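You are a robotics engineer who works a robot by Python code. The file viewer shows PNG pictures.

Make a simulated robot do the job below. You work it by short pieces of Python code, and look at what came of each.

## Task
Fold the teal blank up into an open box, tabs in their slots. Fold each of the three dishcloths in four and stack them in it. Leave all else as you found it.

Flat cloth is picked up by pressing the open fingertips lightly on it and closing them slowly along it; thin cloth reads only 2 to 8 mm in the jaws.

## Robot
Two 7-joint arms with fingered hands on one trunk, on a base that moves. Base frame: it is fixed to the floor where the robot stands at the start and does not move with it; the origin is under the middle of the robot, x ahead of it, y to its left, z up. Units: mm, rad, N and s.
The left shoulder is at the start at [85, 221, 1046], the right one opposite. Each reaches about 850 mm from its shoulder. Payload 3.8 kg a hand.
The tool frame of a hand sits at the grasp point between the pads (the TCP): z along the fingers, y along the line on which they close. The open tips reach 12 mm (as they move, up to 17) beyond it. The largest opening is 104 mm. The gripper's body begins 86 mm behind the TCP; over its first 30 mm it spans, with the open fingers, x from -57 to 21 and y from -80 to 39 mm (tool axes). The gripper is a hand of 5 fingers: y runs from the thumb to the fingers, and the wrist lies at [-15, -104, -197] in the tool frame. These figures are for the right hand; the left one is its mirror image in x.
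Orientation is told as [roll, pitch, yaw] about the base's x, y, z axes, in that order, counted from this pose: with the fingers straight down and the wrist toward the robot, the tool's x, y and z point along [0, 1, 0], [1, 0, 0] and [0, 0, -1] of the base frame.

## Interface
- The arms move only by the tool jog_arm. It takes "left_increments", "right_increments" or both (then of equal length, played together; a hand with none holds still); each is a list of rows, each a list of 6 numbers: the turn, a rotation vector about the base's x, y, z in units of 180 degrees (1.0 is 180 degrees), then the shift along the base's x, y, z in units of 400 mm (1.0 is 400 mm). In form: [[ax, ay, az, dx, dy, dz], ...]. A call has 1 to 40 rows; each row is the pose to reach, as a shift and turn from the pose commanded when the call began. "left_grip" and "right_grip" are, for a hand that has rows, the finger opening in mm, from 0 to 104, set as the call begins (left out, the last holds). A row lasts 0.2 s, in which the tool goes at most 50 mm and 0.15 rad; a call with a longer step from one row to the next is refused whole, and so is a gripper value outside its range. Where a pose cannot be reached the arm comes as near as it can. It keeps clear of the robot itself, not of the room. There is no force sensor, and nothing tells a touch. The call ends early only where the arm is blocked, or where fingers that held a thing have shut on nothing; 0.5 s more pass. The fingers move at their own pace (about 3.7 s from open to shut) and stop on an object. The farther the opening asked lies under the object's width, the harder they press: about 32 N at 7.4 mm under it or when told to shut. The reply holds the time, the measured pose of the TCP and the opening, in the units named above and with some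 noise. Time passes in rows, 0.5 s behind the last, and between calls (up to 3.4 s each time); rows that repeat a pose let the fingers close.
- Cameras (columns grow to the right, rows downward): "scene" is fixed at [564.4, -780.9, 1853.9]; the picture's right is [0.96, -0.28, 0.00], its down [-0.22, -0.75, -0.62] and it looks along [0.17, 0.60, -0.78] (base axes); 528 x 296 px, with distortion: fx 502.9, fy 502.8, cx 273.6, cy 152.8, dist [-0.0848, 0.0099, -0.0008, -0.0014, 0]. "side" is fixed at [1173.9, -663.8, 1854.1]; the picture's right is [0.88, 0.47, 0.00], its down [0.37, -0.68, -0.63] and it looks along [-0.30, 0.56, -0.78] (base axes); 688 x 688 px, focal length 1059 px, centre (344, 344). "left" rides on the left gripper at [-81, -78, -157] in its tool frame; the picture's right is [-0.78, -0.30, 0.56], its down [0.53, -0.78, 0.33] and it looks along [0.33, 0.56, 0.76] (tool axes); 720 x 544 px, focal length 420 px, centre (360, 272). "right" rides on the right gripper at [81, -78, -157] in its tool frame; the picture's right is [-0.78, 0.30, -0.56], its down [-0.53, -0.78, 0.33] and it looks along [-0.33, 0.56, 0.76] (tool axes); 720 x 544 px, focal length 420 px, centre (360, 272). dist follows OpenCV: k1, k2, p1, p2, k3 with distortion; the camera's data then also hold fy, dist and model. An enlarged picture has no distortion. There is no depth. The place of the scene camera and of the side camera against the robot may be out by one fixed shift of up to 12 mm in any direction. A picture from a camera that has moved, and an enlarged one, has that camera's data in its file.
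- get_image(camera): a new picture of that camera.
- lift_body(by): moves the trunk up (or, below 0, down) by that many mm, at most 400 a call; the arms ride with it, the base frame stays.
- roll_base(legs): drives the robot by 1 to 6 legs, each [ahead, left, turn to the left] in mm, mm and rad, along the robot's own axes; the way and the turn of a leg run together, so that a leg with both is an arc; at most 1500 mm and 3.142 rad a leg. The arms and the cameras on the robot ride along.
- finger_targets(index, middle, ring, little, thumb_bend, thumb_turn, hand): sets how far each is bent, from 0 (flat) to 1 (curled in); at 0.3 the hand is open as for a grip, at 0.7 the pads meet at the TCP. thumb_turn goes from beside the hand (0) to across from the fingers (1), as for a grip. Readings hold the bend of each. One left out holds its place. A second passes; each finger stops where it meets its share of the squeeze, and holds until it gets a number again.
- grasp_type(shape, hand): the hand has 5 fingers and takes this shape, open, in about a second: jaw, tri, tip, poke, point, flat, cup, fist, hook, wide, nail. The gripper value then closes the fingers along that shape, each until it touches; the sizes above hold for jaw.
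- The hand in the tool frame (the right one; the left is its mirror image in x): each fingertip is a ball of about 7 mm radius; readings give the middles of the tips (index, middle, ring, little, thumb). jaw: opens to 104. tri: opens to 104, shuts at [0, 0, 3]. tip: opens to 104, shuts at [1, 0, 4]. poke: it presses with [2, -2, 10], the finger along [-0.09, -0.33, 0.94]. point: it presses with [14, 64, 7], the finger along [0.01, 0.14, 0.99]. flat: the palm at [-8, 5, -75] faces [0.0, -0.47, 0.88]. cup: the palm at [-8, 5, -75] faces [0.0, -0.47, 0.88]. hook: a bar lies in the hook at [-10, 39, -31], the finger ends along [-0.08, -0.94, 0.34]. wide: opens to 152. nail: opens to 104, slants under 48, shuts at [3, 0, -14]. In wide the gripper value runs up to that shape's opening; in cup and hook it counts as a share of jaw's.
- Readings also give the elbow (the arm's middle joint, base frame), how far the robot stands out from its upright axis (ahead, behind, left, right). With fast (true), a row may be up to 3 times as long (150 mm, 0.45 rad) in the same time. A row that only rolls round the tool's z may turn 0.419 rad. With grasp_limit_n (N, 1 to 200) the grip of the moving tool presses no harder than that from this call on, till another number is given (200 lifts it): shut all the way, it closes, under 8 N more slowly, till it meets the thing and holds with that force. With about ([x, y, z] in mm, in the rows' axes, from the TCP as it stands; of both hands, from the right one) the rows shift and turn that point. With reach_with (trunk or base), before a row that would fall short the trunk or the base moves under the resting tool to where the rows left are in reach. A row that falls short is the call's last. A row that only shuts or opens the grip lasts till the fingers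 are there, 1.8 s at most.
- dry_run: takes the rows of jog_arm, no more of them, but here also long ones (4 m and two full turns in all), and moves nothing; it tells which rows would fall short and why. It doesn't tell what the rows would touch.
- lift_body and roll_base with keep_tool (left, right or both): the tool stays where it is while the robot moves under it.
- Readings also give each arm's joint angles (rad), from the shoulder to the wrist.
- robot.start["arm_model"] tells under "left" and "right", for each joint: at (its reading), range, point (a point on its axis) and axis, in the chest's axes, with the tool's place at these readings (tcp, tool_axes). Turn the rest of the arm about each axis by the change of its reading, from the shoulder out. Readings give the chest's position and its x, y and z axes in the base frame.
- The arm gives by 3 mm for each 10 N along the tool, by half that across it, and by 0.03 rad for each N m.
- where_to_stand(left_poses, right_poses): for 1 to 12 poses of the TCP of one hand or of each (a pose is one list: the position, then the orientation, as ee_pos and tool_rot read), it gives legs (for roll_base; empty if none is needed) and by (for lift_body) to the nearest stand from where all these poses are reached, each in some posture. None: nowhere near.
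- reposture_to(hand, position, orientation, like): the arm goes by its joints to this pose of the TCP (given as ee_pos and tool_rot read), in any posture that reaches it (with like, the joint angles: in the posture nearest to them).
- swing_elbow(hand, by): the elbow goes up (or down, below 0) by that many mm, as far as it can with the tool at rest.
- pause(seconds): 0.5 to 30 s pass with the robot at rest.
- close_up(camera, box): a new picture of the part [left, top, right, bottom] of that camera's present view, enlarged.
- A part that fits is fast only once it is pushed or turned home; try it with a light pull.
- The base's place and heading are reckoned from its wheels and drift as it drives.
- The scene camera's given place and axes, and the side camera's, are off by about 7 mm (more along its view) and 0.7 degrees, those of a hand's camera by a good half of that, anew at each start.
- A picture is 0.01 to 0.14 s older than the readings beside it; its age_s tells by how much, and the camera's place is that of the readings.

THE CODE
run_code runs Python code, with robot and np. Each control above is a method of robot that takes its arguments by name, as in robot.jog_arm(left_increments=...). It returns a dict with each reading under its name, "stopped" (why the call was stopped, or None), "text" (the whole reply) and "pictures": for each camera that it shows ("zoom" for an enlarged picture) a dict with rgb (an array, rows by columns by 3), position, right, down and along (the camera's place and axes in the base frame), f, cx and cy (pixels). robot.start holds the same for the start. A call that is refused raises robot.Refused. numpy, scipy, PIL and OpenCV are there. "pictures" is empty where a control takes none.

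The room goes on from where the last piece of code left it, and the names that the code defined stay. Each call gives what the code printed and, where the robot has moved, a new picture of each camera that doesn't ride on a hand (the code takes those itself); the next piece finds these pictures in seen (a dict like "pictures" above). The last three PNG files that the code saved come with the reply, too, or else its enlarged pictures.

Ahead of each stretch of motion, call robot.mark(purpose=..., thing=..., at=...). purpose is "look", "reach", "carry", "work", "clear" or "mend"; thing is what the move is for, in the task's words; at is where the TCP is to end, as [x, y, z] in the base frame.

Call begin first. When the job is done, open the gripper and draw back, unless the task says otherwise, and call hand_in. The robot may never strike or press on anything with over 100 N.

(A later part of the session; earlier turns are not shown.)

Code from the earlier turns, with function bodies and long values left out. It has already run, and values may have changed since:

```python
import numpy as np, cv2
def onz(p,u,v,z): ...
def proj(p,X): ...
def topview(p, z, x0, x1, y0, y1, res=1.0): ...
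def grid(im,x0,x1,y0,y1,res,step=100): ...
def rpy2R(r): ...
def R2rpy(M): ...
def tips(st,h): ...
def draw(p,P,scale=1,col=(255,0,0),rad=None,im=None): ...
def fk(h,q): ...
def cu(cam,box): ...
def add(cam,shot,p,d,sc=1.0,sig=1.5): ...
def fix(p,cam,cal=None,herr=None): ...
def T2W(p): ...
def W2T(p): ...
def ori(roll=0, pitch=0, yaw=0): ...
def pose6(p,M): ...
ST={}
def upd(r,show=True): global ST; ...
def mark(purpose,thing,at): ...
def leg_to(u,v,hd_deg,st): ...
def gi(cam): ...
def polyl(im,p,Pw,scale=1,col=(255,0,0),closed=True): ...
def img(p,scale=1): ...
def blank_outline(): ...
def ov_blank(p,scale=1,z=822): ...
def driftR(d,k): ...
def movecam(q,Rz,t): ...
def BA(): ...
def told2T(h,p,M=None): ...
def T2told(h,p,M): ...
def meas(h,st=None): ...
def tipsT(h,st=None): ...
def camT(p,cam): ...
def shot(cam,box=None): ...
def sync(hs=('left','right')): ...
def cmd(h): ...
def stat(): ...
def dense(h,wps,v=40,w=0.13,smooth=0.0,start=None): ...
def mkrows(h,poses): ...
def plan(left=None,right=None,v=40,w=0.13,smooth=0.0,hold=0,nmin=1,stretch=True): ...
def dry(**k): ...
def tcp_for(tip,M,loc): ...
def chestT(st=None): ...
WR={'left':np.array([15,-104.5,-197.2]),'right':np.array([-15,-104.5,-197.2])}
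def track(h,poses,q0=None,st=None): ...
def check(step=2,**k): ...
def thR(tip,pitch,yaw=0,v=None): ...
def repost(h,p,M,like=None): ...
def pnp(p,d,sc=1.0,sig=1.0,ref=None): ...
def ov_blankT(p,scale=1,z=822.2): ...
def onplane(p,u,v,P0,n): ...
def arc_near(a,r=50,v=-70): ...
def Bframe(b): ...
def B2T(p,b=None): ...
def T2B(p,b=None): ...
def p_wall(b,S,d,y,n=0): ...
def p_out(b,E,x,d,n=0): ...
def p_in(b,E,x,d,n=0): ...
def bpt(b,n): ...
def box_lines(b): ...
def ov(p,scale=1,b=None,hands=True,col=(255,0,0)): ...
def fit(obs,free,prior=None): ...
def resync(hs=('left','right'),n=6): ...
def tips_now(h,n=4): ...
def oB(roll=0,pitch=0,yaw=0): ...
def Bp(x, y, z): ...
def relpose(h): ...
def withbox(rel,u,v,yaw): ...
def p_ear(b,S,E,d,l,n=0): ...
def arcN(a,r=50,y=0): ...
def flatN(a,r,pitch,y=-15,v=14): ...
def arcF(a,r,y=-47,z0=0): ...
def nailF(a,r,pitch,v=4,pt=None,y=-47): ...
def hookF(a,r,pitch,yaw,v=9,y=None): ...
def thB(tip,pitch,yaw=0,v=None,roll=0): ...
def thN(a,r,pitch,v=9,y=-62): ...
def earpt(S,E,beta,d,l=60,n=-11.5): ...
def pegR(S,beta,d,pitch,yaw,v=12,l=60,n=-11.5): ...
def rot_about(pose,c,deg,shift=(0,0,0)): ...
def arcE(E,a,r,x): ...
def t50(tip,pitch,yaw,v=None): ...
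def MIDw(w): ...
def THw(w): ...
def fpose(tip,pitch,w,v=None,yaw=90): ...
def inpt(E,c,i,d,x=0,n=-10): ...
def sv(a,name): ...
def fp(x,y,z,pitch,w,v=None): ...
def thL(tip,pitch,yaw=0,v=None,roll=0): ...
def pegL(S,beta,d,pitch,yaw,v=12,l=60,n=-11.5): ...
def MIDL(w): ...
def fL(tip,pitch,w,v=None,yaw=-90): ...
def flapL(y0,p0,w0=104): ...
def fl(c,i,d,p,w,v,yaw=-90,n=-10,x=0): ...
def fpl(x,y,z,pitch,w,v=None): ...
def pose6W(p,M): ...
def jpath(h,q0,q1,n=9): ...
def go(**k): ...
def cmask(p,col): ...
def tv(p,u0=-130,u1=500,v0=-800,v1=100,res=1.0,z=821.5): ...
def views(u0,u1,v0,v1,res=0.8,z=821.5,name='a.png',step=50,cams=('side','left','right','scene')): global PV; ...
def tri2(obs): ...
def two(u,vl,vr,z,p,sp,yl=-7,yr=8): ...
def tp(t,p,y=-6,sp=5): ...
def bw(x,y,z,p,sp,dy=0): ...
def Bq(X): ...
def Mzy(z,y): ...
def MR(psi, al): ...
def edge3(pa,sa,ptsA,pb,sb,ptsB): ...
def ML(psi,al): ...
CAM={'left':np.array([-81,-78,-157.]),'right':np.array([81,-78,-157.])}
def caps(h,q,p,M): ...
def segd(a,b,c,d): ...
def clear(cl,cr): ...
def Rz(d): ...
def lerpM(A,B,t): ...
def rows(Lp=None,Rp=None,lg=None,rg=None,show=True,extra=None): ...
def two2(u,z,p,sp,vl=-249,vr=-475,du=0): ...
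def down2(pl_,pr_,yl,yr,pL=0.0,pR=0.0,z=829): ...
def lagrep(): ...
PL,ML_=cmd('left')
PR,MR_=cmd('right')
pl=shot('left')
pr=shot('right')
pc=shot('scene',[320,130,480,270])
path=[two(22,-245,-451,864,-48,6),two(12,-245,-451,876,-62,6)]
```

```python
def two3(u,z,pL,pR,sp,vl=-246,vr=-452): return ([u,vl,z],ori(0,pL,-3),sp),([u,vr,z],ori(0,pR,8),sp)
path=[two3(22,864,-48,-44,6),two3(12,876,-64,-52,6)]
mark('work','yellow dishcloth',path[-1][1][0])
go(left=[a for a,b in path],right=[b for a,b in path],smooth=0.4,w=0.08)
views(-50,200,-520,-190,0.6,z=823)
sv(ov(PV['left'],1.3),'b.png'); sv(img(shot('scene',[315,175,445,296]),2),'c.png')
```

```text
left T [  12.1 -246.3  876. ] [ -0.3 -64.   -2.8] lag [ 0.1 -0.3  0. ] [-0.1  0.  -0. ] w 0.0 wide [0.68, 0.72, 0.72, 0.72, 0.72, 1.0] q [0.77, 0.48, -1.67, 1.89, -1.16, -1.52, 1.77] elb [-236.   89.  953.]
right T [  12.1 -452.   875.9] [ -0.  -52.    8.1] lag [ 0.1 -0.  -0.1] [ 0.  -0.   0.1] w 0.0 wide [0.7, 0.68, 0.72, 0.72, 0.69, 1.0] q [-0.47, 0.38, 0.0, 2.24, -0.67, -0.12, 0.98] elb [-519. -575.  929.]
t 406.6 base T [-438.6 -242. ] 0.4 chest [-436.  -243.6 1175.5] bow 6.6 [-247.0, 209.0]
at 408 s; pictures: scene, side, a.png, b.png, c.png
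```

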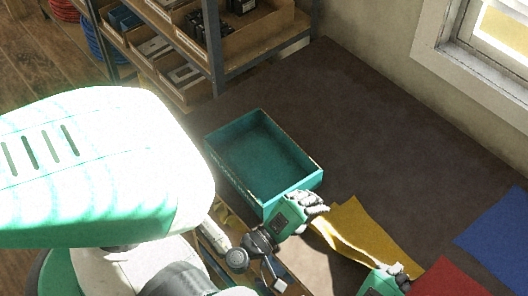

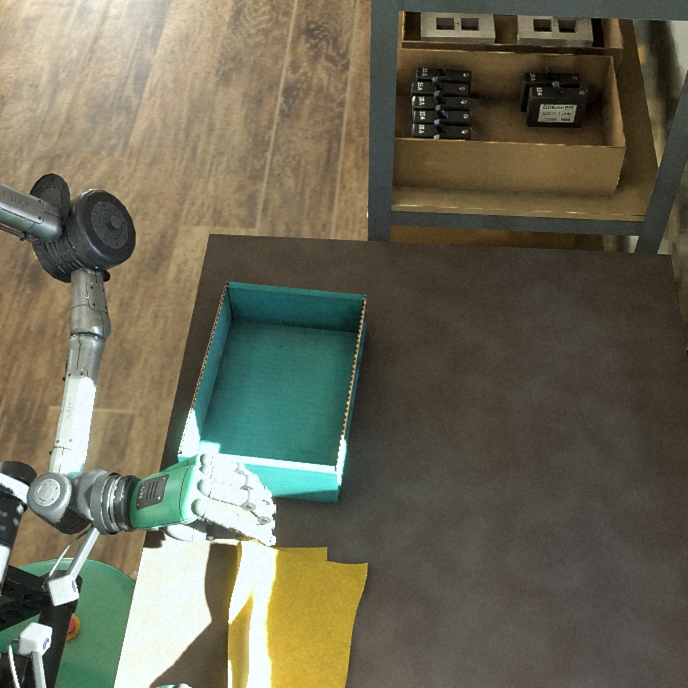

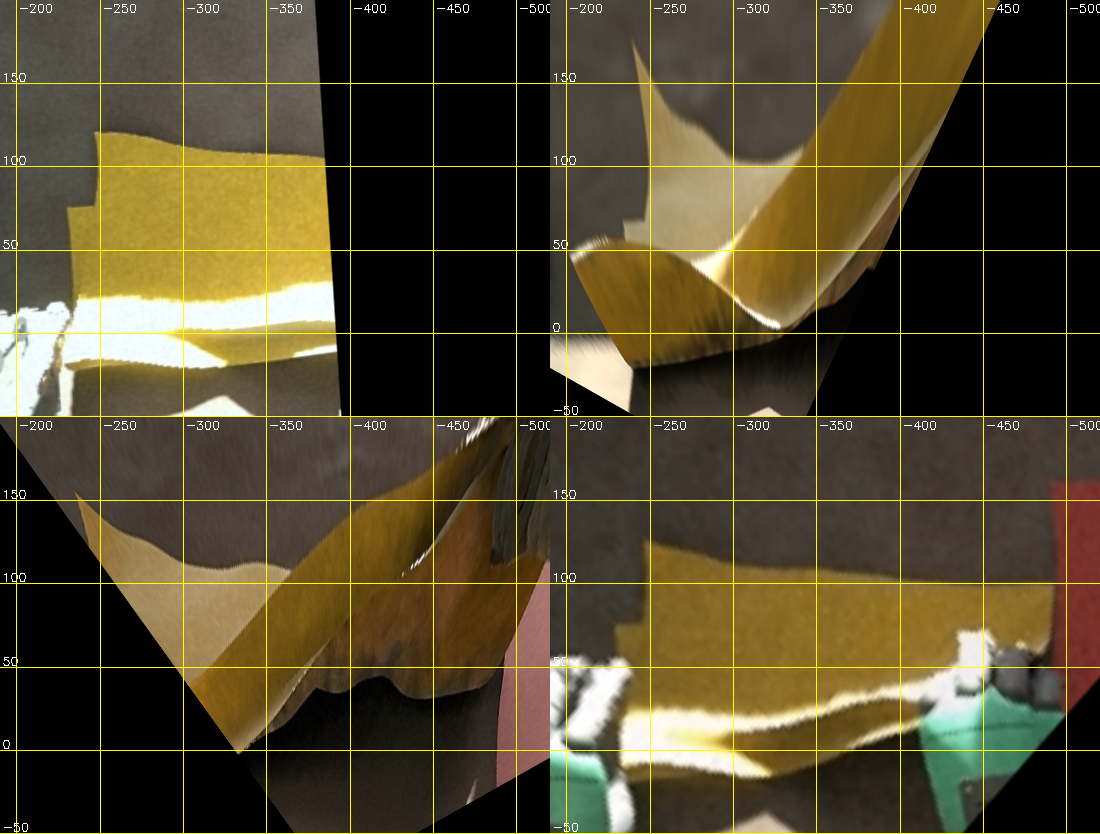

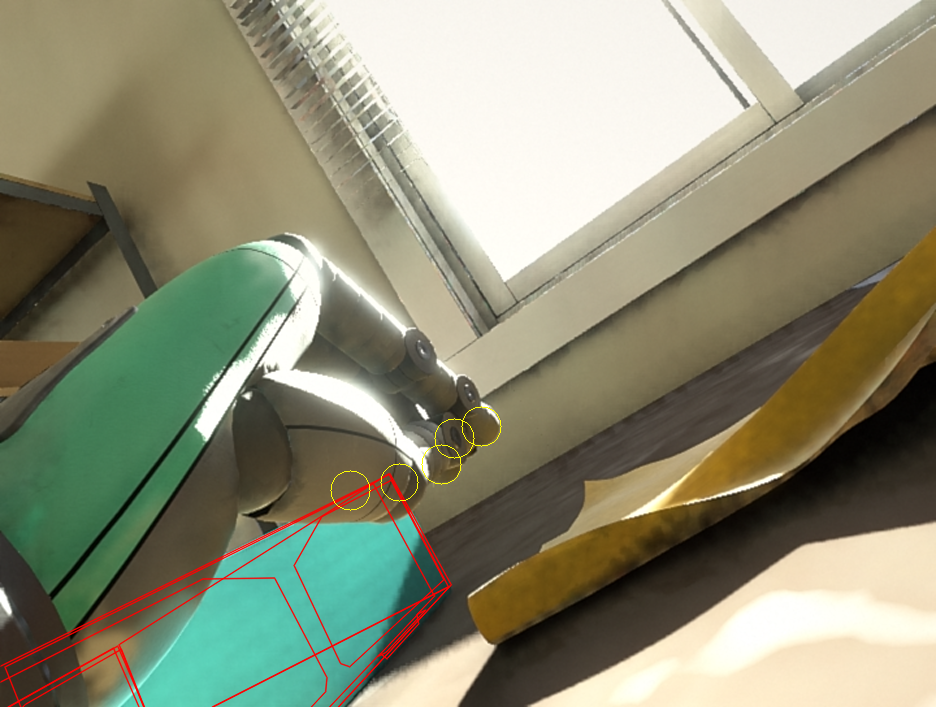

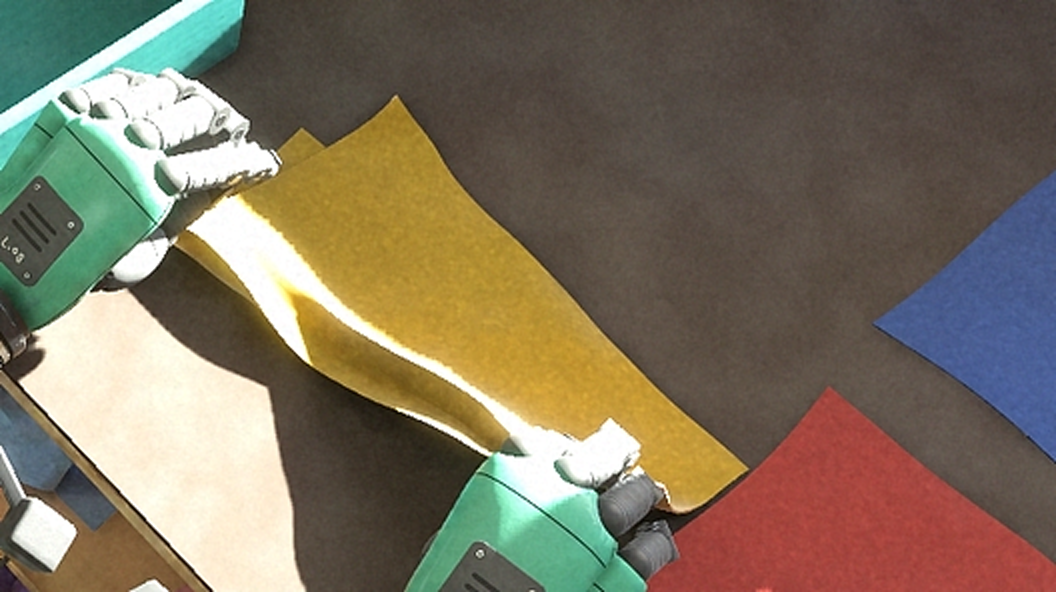

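```python
mark('mend','yellow dishcloth',[98,-266,850])
go(right=[([-2,-450,864],ori(0,-52,8),7),([-12,-450,853],ori(0,-50,8),6)],left=[([25,-250,900],ori(0,-42,-4),14)],lg=30,smooth=0.4)
go(right=[([-13,-450,854],ori(0,-48,8),0.5),([-30,-452,862],ori(0,-40,8),8),([-20,-470,905],ori(0,-15,4),16),([40,-500,905],ori(0,0,-8),22)],left=[([70,-262,895],ori(0,-10,-5),14),([92,-268,872],ori(0,0,-5),8)],rg=30,smooth=0.5)
views(-60,200,-520,-190,0.6,z=823)
sv(ov(PV['left'],1.3),'b.png'); sv(ov(PV['right'],1.3),'c.png')
```

```text
left T [  25.3 -249.7  900.2] [ -0.1 -41.9  -3.9] lag [0.3 0.3 0.2] [-0.1  0.1  0. ] w 31.0 wide [0.59, 0.58, 0.59, 0.59, 0.57, 1.0] q [0.84, 0.52, -1.47, 2.12, -0.6, -1.47, 1.47] elb [-219.   99.  972.]
right T [ -12.2 -449.9  853. ] [ -0.3 -50.1   8.4] lag [-0.2  0.1  0. ] [-0.2 -0.1  0.2] w 0.0 wide [0.7, 0.68, 0.72, 0.72, 0.69, 1.0] q [-0.56, 0.32, 0.02, 2.25, -0.7, -0.06, 0.96] elb [-544. -557.  936.]
t 409.4 base T [-438.7 -242.1] 0.4 chest [-435.9 -243.9 1175.9] bow 6.6 [-247.0, 209.0]
left T [  92.5 -268.2  872.6] [ 0.  -0.1 -4.9] lag [ 0.5 -0.2  0.6] [-0.  -0.1  0.1] w 31.0 wide [0.59, 0.58, 0.59, 0.59, 0.57, 1.0] q [1.04, 0.28, -1.14, 1.66, 0.4, -1.48, 1.03] elb [-160.   34. 1008.]
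right T [  39.9 -500.   904.6] [-0.1  0.5 -7.9] lag [-0.1  0.  -0.4] [-0.   0.5  0.1] w 28.0 wide [0.59, 0.59, 0.58, 0.59, 0.6, 1.0] q [0.44, 0.96, -0.36, 2.16, 0.61, -1.47, 0.81] elb [-311. -696. 1012.]
t 412.3 base T [-438.6 -242. ] 0.4 chest [-435.4 -244.  1175.6] bow 6.6 [-247.0, 209.0]
at 412 s; pictures: scene, side, a.png, b.png, c.png
```

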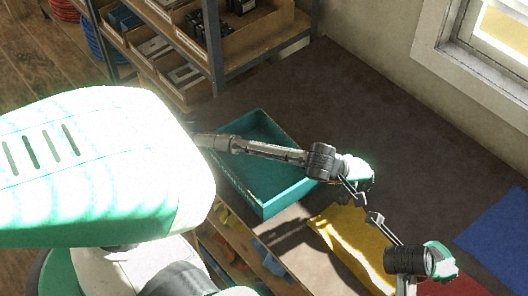

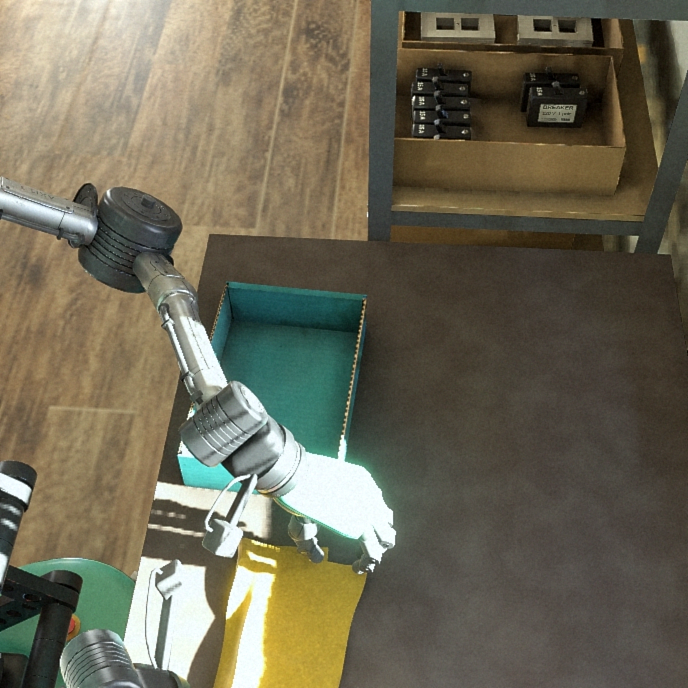

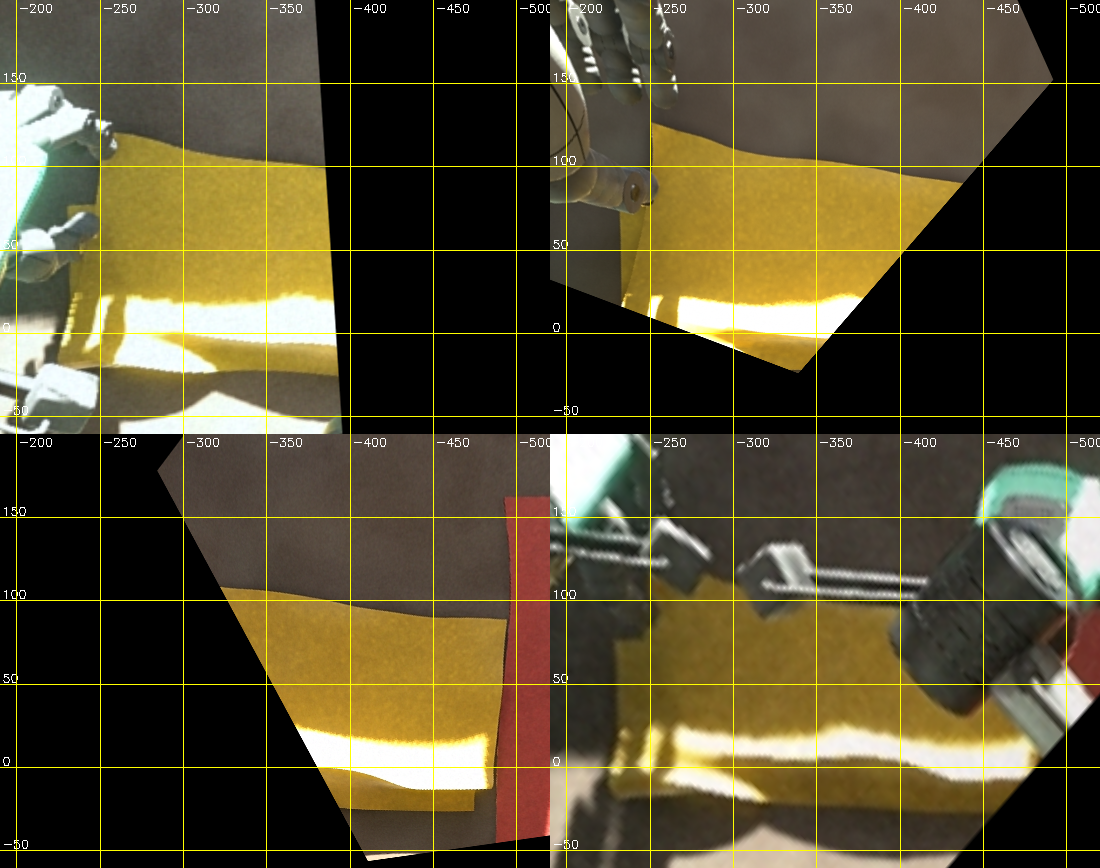

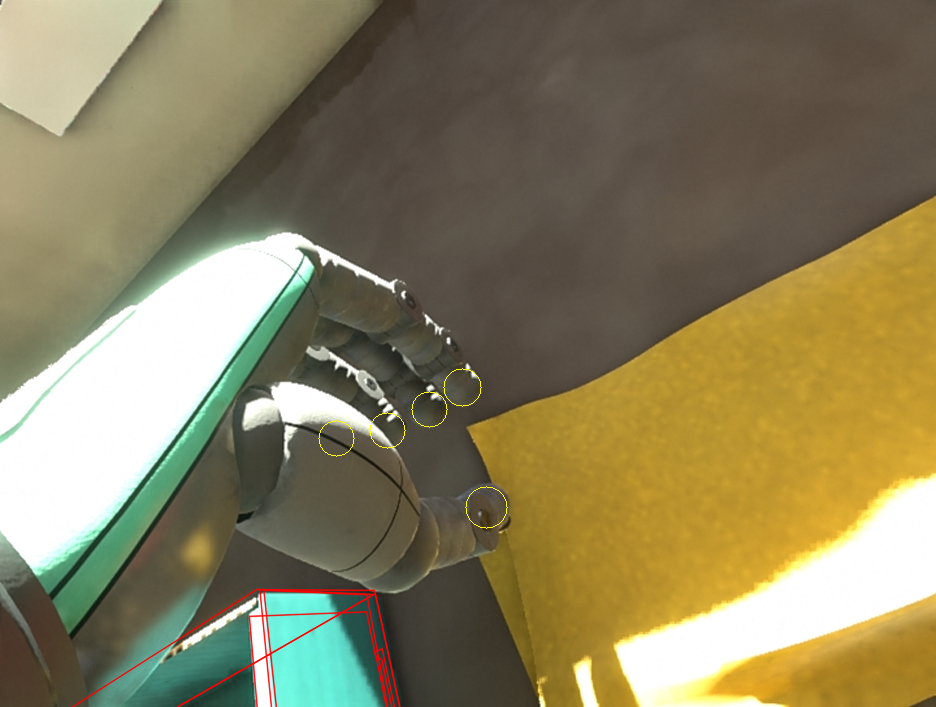

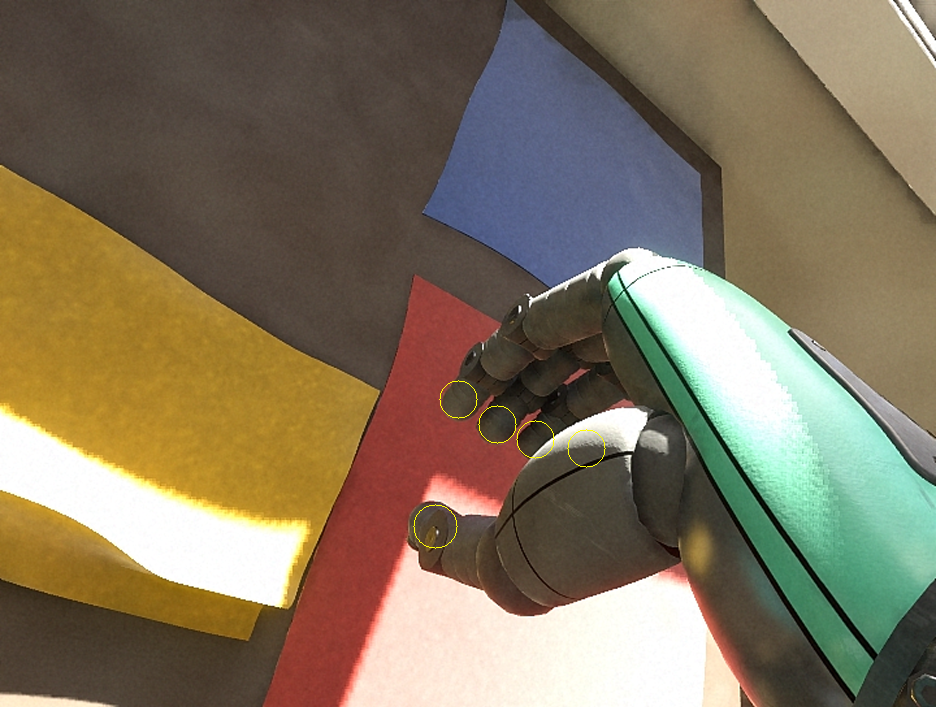

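```python
M0=ori(0,0.2,-10)
mark('mend','yellow dishcloth',[88,-269,828.5])
go(left=[([88,-269,846],M0,12),([88,-269,837],M0,5),([88,-269,828.5],M0,4)],lg=35,smooth=0.3,show=False); lagrep(); print(tipsT('left').round(1),ST['left_width'])
sv(ov(shot('left',[250,230,480,480]),1.2),'b.png')
```

```text
left lag z 3.6 tool rot [0. 0. 0.] tips z [828.4 828.8 829.2]
right lag z 0.4 tool rot [ 0.2 -0.2 -0. ] tips z [901.1 901.1 902.5]
[[ 112.  -279.4  828.4]
 [ 115.1 -263.8  828.8]
 [ 118.2 -246.3  831.6]
 [ 123.5 -231.9  843.9]
 [  64.1 -265.7  829.2]] 35.5
at 414 s; pictures: scene, side, b.png
```

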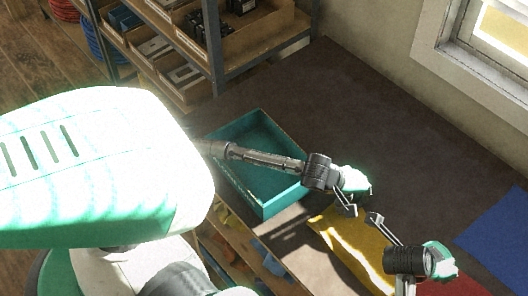

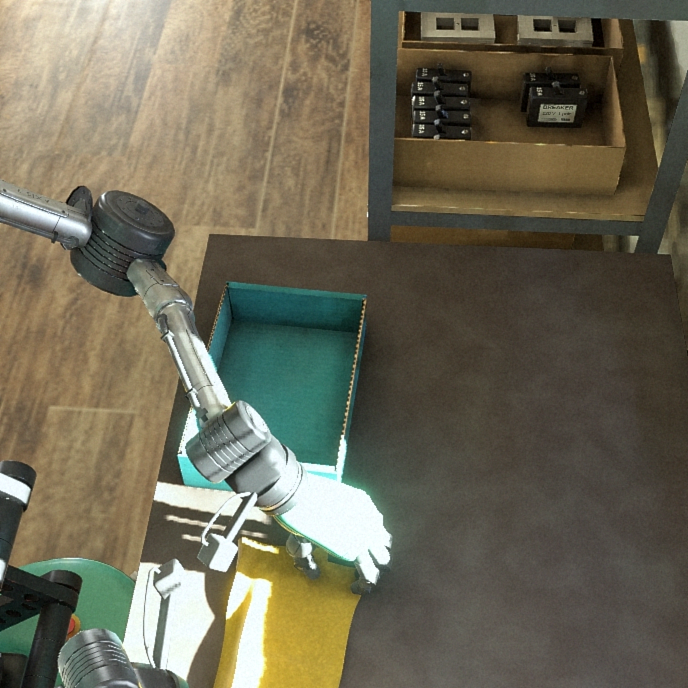

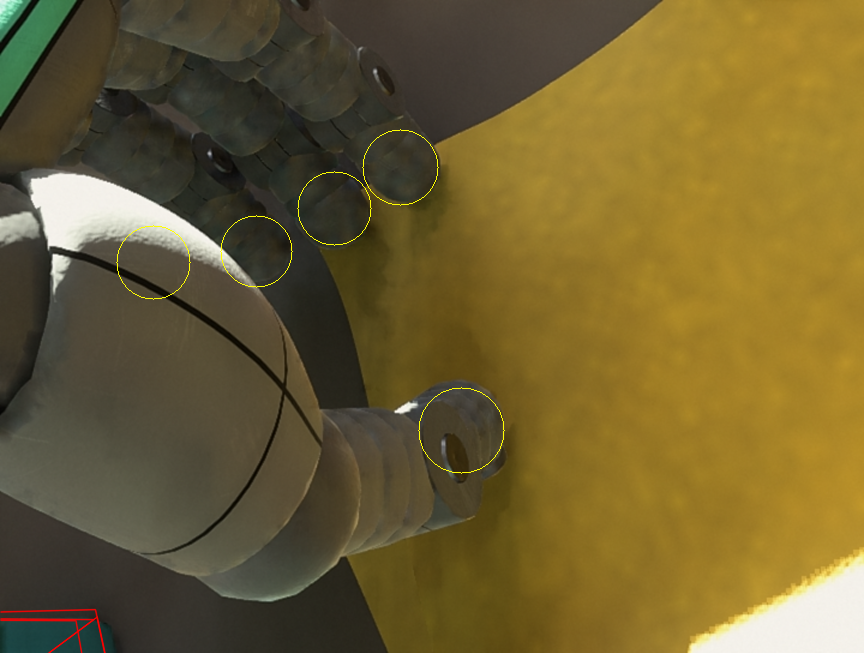

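```python
P,M=cmd('left')
try: go(left=[(P,M)],lg=0,nmin=7,show=False)
except Exception as e: print(e)
sv(img(shot('left',[280,260,480,450]),1.2),'a.png')
go(left=[([87,-268,845],M,7),([70,-263,872],ori(0,-3,-7),10)],smooth=0.4)
sv(ov(shot('left'),1.3),'b.png'); sv(img(shot('side',[190,490,400,688]),1.3),'c.png')
```

```text
left T [  70.3 -262.6  871.8] [-0.1 -2.8 -6.9] lag [ 0.3  0.4 -0.2] [-0.1  0.2  0.1] w 1.2 wide [0.7, 0.71, 0.71, 0.71, 0.63, 1.0] q [1.0, 0.35, -1.16, 1.8, 0.35, -1.48, 1.06] elb [-171.   54. 1000.]
right T [  40.3 -500.1  905.2] [-0.1  0.2 -8. ] lag [ 0.3 -0.1  0.2] [-0.1  0.2  0. ] w 28.0 wide [0.59, 0.59, 0.58, 0.59, 0.6, 1.0] q [0.44, 0.96, -0.36, 2.17, 0.61, -1.47, 0.81] elb [-311. -697. 1012.]
t 419.3 base T [-438.6 -242. ] 0.4 chest [-435.7 -244.  1175.2] bow 6.7 [-247.0, 209.0]
at 419 s; pictures: scene, side, a.png, b.png, c.png
```

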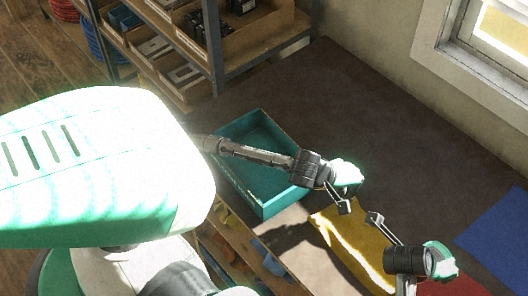

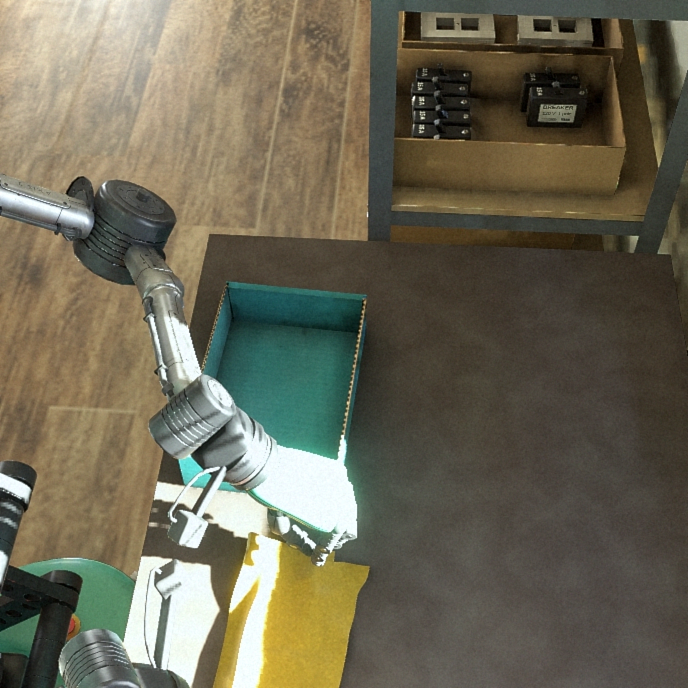

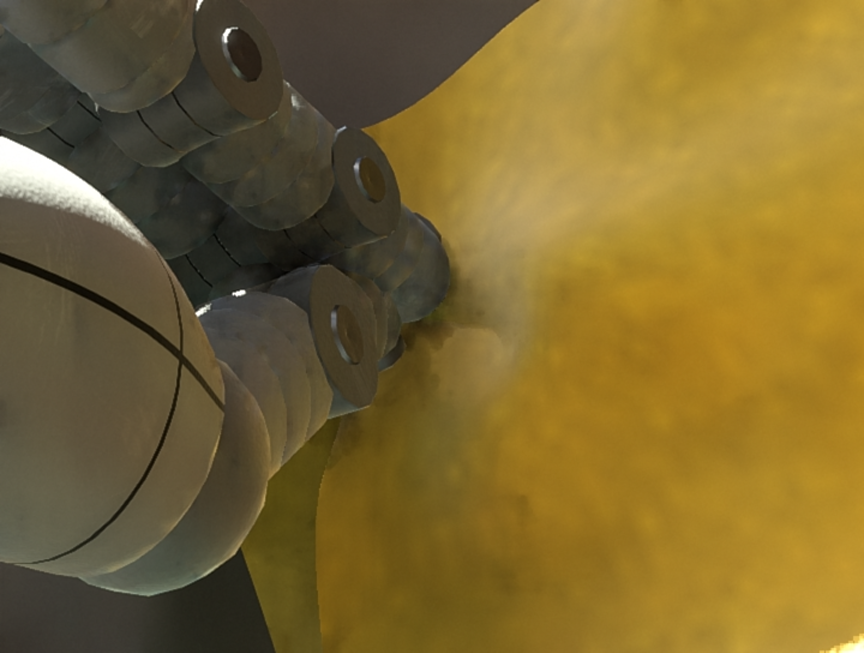

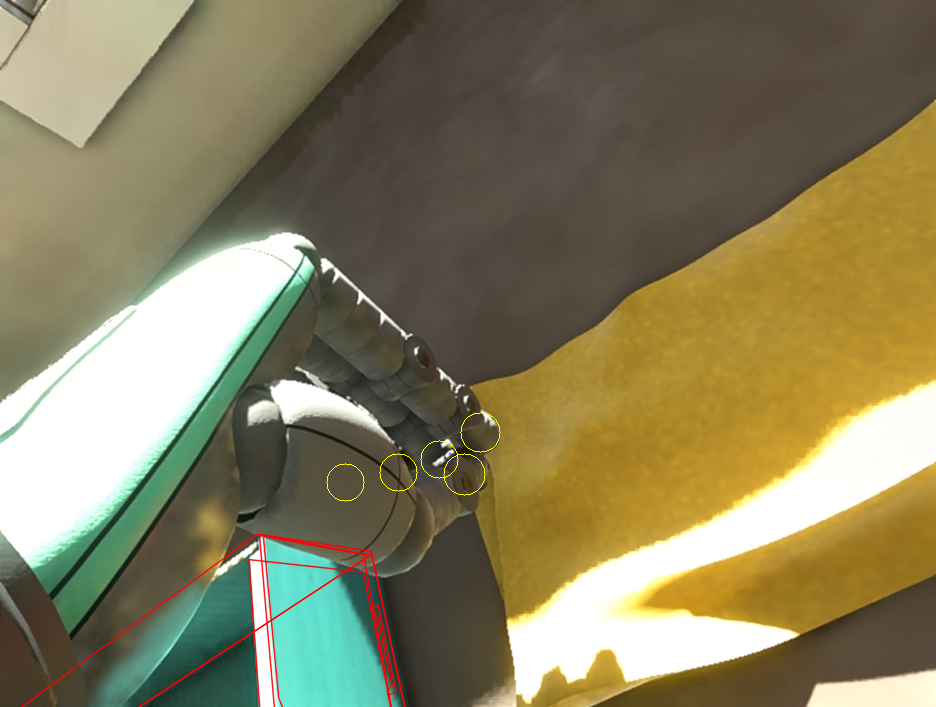

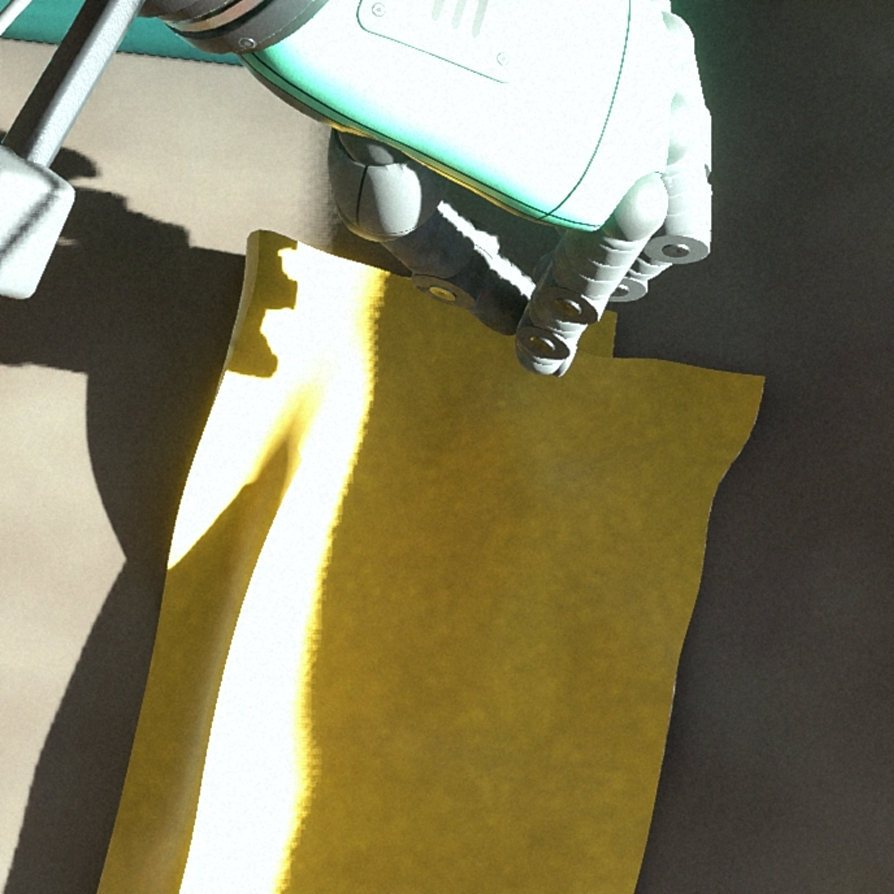

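```python
views(-60,160,-520,-190,0.6,z=822.5)
ps=shot('side',[190,490,400,688]); pl=shot('left')
print('top corner',onz(ps,765/1.3,377/1.3,824).round(),'bottom corner',onz(ps,616/1.3,312/1.3,822).round(),'fold',onz(ps,250/1.3,232/1.3,830).round())
print('top edge',[onz(ps,x/1.3,y/1.3,823).round()[:2].tolist() for x,y in [(745,445),(712,505),(700,590),(675,700),(655,800)]])
```

```text
top corner [ 124. -251.  824.] bottom corner [  85. -235.  822.] fold [ -10. -222.  830.]
top edge [[120.0, -270.0], [112.0, -286.0], [111.0, -309.0], [107.0, -337.0], [103.0, -362.0]]
at 419 s; pictures: a.png
```

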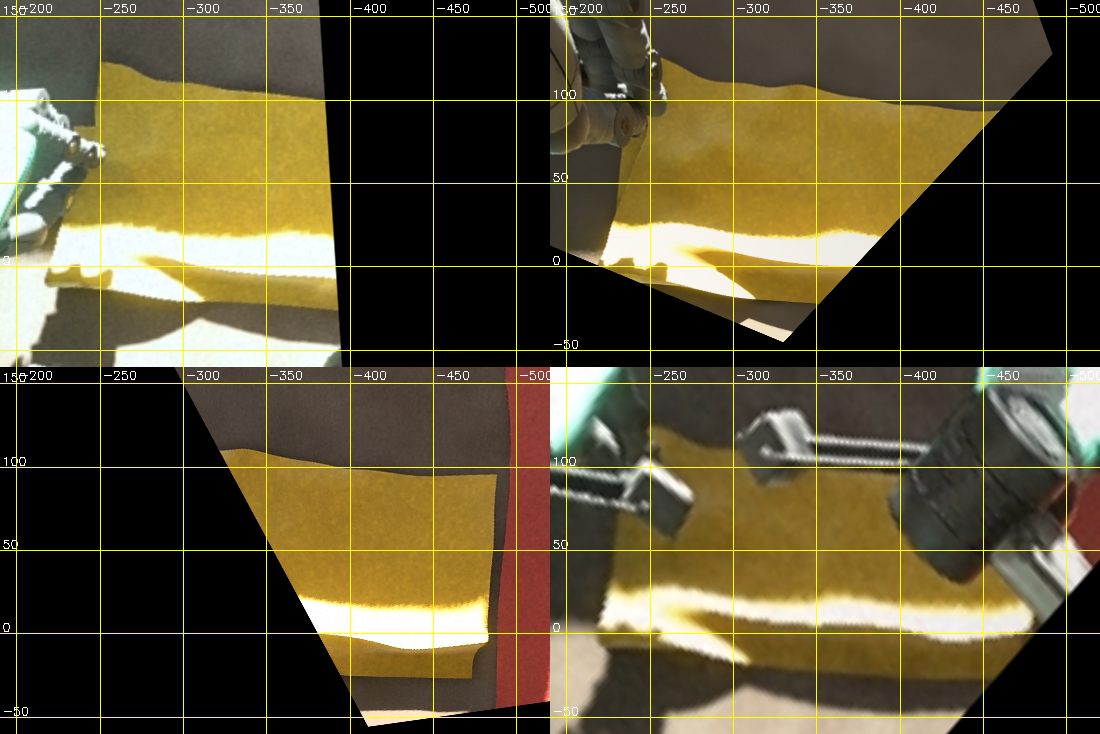

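```python
mark('mend','yellow dishcloth',[75,-277,828])
ML_=ori(0,0.4,-12); MR_=ori(0,0.2,4)
go(left=[([73,-262,866],ML_,4),([74,-262,846],ML_,7),([74,-262,837],ML_,5),([74,-262,828],ML_,4)],right=[([48,-470,872],MR_,10),([51,-464,846],MR_,9),([51,-464,837],MR_,5),([51,-464,829],MR_,4)],lg=67,rg=67,smooth=0.3,nmin=14)
lagrep(); print(tipsT('left').round(1),tipsT('right').round(1))
a=ov(shot('left',[250,200,520,500]),0.8,hands=True); b=ov(shot('right',[200,200,470,500]),0.8); sv(np.hstack([a,b]),'b.png')
```

```text
left T [  74.4 -262.   831.6] [ -0.   -0.1 -11.8] lag [0.4 0.  3.6] [-0.1 -0.5  0.2] w 67.5 wide [0.44, 0.44, 0.45, 0.45, 0.44, 1.0] q [0.96, 0.35, -1.17, 1.7, 0.39, -1.35, 0.96] elb [-179.   54.  993.]
right T [  51.2 -463.8  834.4] [-0.1  0.1  4.2] lag [0.2 0.2 5.4] [-0.1 -0.1  0.2] w 54.0 wide [0.5, 0.49, 0.51, 0.51, 0.47, 1.0] q [0.41, 0.88, -0.5, 2.03, 0.55, -1.23, 0.64] elb [-311. -680.  992.]
t 422.7 base T [-438.7 -242.1] 0.3 chest [-437.8 -243.6 1176.5] bow 6.5 [-247.0, 209.0]
left lag z 3.6 tool rot [-0.5 -0.  -0.2] tips z [828.3 827.6 827.7]
right lag z 5.4 tool rot [-0.1 -0.1 -0.2] tips z [830.5 829.9 830. ]
[[ 114.1 -276.6  828.3]
 [ 117.1 -259.4  827.6]
 [ 119.8 -243.1  831.5]
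 [ 123.1 -229.4  843.4]
 [  34.2 -252.6  827.7]] [[  83.9 -455.6  830.5]
 [  87.  -471.6  829.9]
 [  86.1 -487.6  834.9]
 [  88.2 -503.3  846. ]
 [  17.3 -466.3  830. ]]
at 423 s; pictures: scene, side, b.png
```

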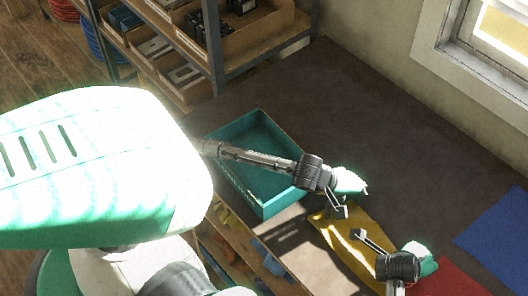

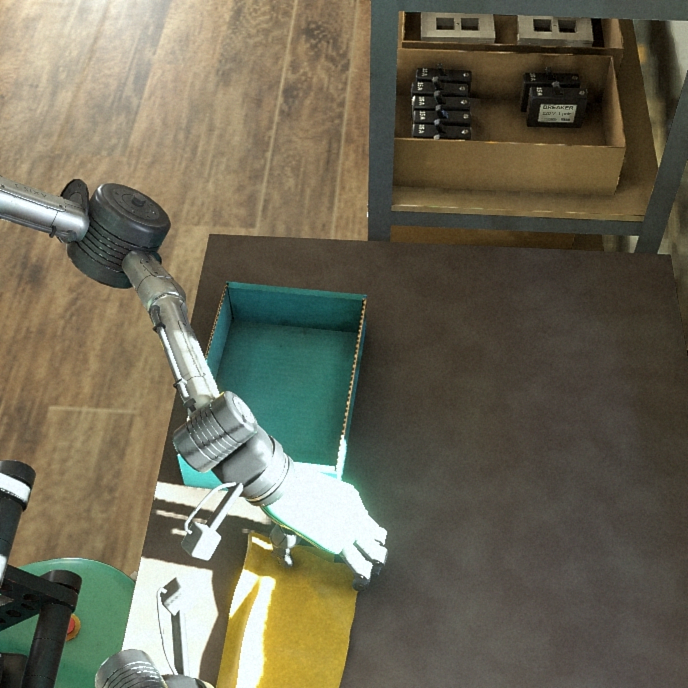

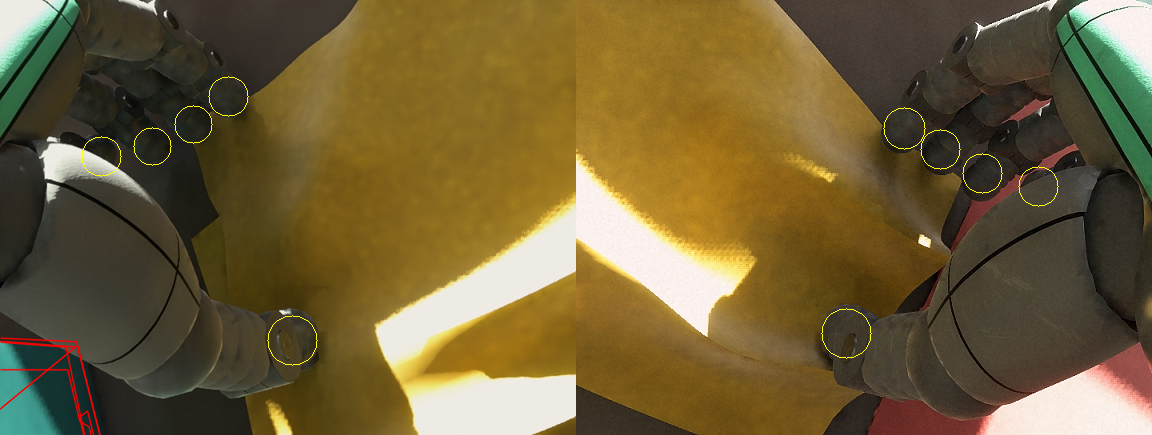

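```python
upd(robot.finger_targets(index=0.69,middle=0.69,ring=0.69,little=0.69,thumb_bend=0.53,hand='left'),False)
upd(robot.finger_targets(index=0.69,middle=0.69,ring=0.69,little=0.69,thumb_bend=0.53,hand='right'))
print(tipsT('left').round(1),tipsT('right').round(1))
a=ov(shot('left',[250,200,520,500]),0.8,hands=True); b=ov(shot('right',[200,200,470,500]),0.8); sv(np.hstack([a,b]),'b.png'); sv(img(shot('side',[190,490,400,688]),1.3),'c.png'); sv(img(shot('scene',[305,175,445,296]),2),'a.png')
```

```text
left T [  74.2 -262.9  832. ] [ -0.1   0.4 -12. ] lag [ 0.2 -0.9  4. ] [-0.1  0.  -0. ] w 23.2 fingers [0.69, 0.69, 0.69, 0.69, 0.55, 0.99] q [0.96, 0.35, -1.17, 1.7, 0.4, -1.35, 0.95] elb [-177.   53.  993.]
right T [  52.1 -463.2  834. ] [-0.1 -0.3  4.2] lag [1.1 0.8 5. ] [-0.  -0.5  0.2] w 24.2 fingers [0.68, 0.69, 0.69, 0.69, 0.55, 1.0] q [0.4, 0.88, -0.5, 2.04, 0.55, -1.22, 0.65] elb [-312. -681.  991.]
t 425.4 base T [-438.6 -242. ] 0.4 chest [-437.2 -243.5 1176.2] bow 6.5 [-247.0, 209.0]
[[  81.9 -270.   828.2]
 [  85.6 -253.7  827.8]
 [  88.5 -239.   831.8]
 [  93.7 -223.7  844.1]
 [  45.5 -259.3  828.8]] [[  60.5 -456.7  829.9]
 [  61.3 -472.8  829.6]
 [  62.9 -489.   834.1]
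 [  66.  -505.2  846.2]
 [  22.9 -464.4  830.8]]
at 426 s; pictures: scene, side, b.png, c.png, a.png
```

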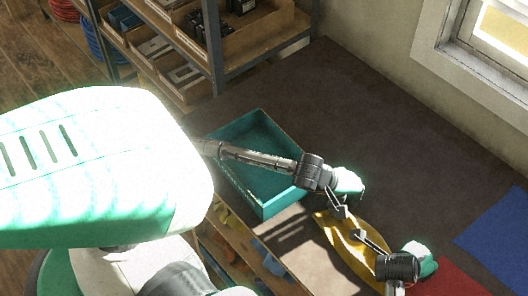

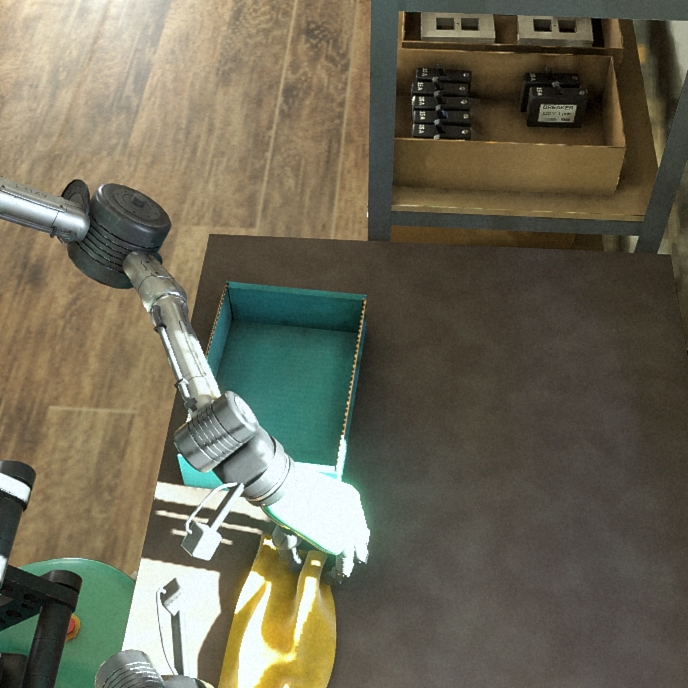

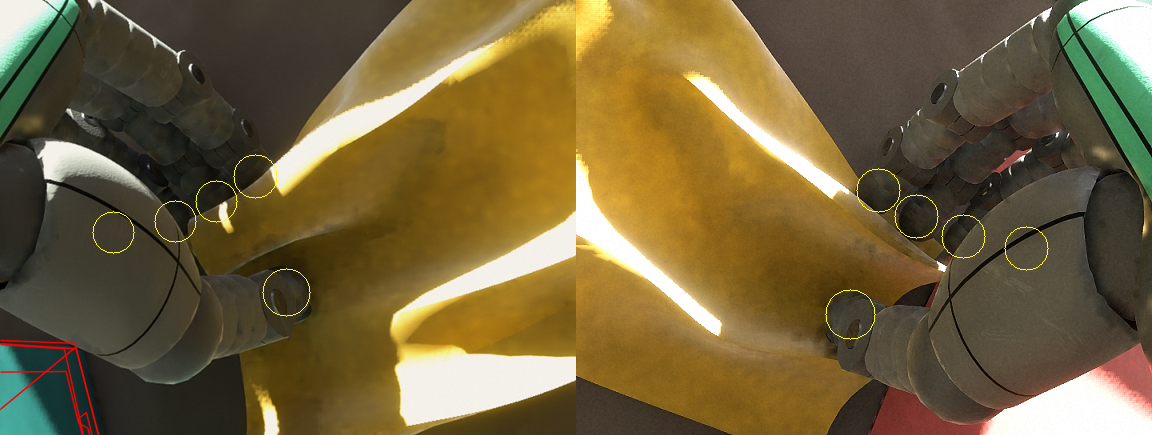

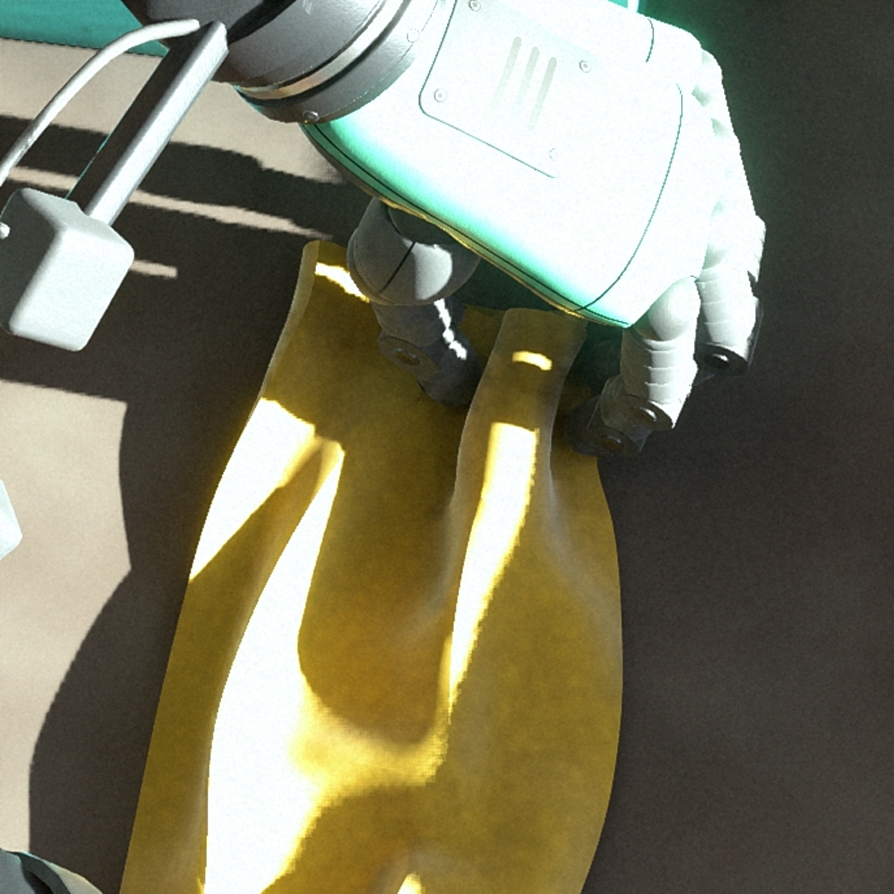

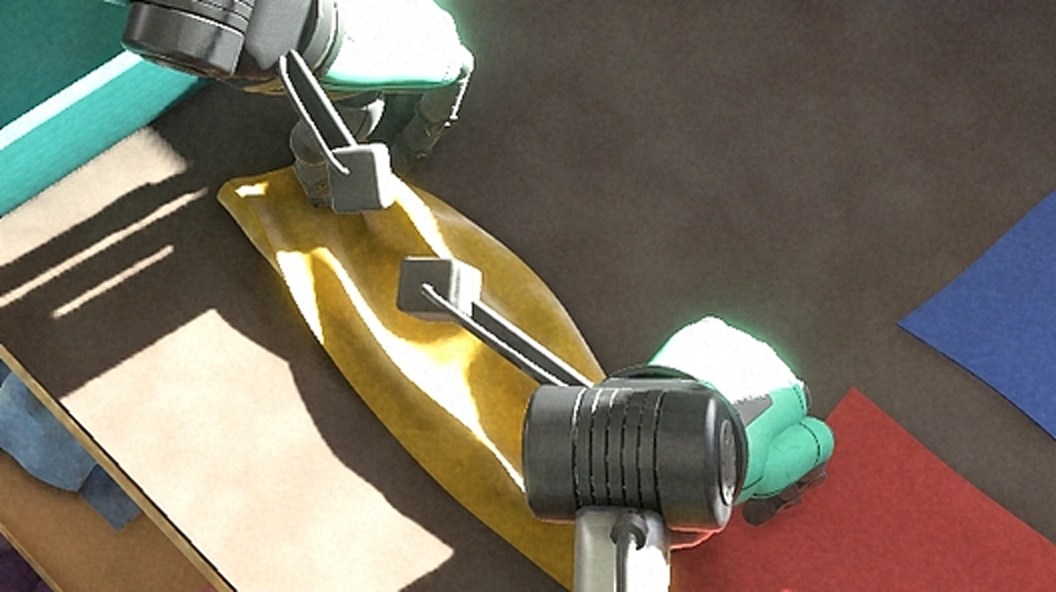

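```python
loc=np.array([0,8.5,4.2]); W={}
for h,yw in (('left',-12),('right',4)):
    P,M=cmd(h); tip=P+M@loc+[0,0,1.5]; M1=ori(0,8,yw); W[h]=(tip-M1@loc,M1)
go(left=[W['left']],right=[W['right']],show=False)
try: go(left=[W['left']],right=[W['right']],lg=0,rg=0,nmin=5,show=False)
except Exception as e: print(e)
go(left=[(W['left'][0]+[0,0,15],ori(0,5,-11),7),([72,-260,895],ori(0,0,-8),12)],right=[(W['right'][0]+[0,0,15],ori(0,5,5),7),([62,-464,895],ori(0,0,7),12)],smooth=0.5)
a=ov(shot('left'),0.8,hands=False); b=ov(shot('right'),0.8,hands=False); sv(np.hstack([a,b]),'b.png'); sv(img(shot('side',[190,490,400,688]),1.3),'c.png'); sv(img(shot('scene',[305,175,445,296]),2),'a.png')
```

```text
left T [  71.5 -259.8  895.3] [-0.2  0.3 -8.3] lag [-0.5  0.2  0.3] [-0.1  0.3 -0.3] w 0.0 wide [0.71, 0.71, 0.72, 0.72, 0.67, 1.0] q [1.05, 0.34, -1.12, 1.79, 0.46, -1.53, 1.0] elb [-163.   52. 1012.]
right T [  62.3 -463.6  894.9] [-0.1  0.   6.9] lag [ 0.3  0.4 -0.1] [-0.1 -0.  -0.1] w 0.0 wide [0.71, 0.72, 0.72, 0.72, 0.66, 1.0] q [0.53, 0.89, -0.45, 2.06, 0.69, -1.35, 0.57] elb [-290. -682. 1004.]
t 430.2 base T [-438.7 -242.1] 0.4 chest [-435.6 -243.9 1175.4] bow 6.7 [-247.0, 209.0]
at 430 s; pictures: scene, side, b.png, c.png, a.png
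```

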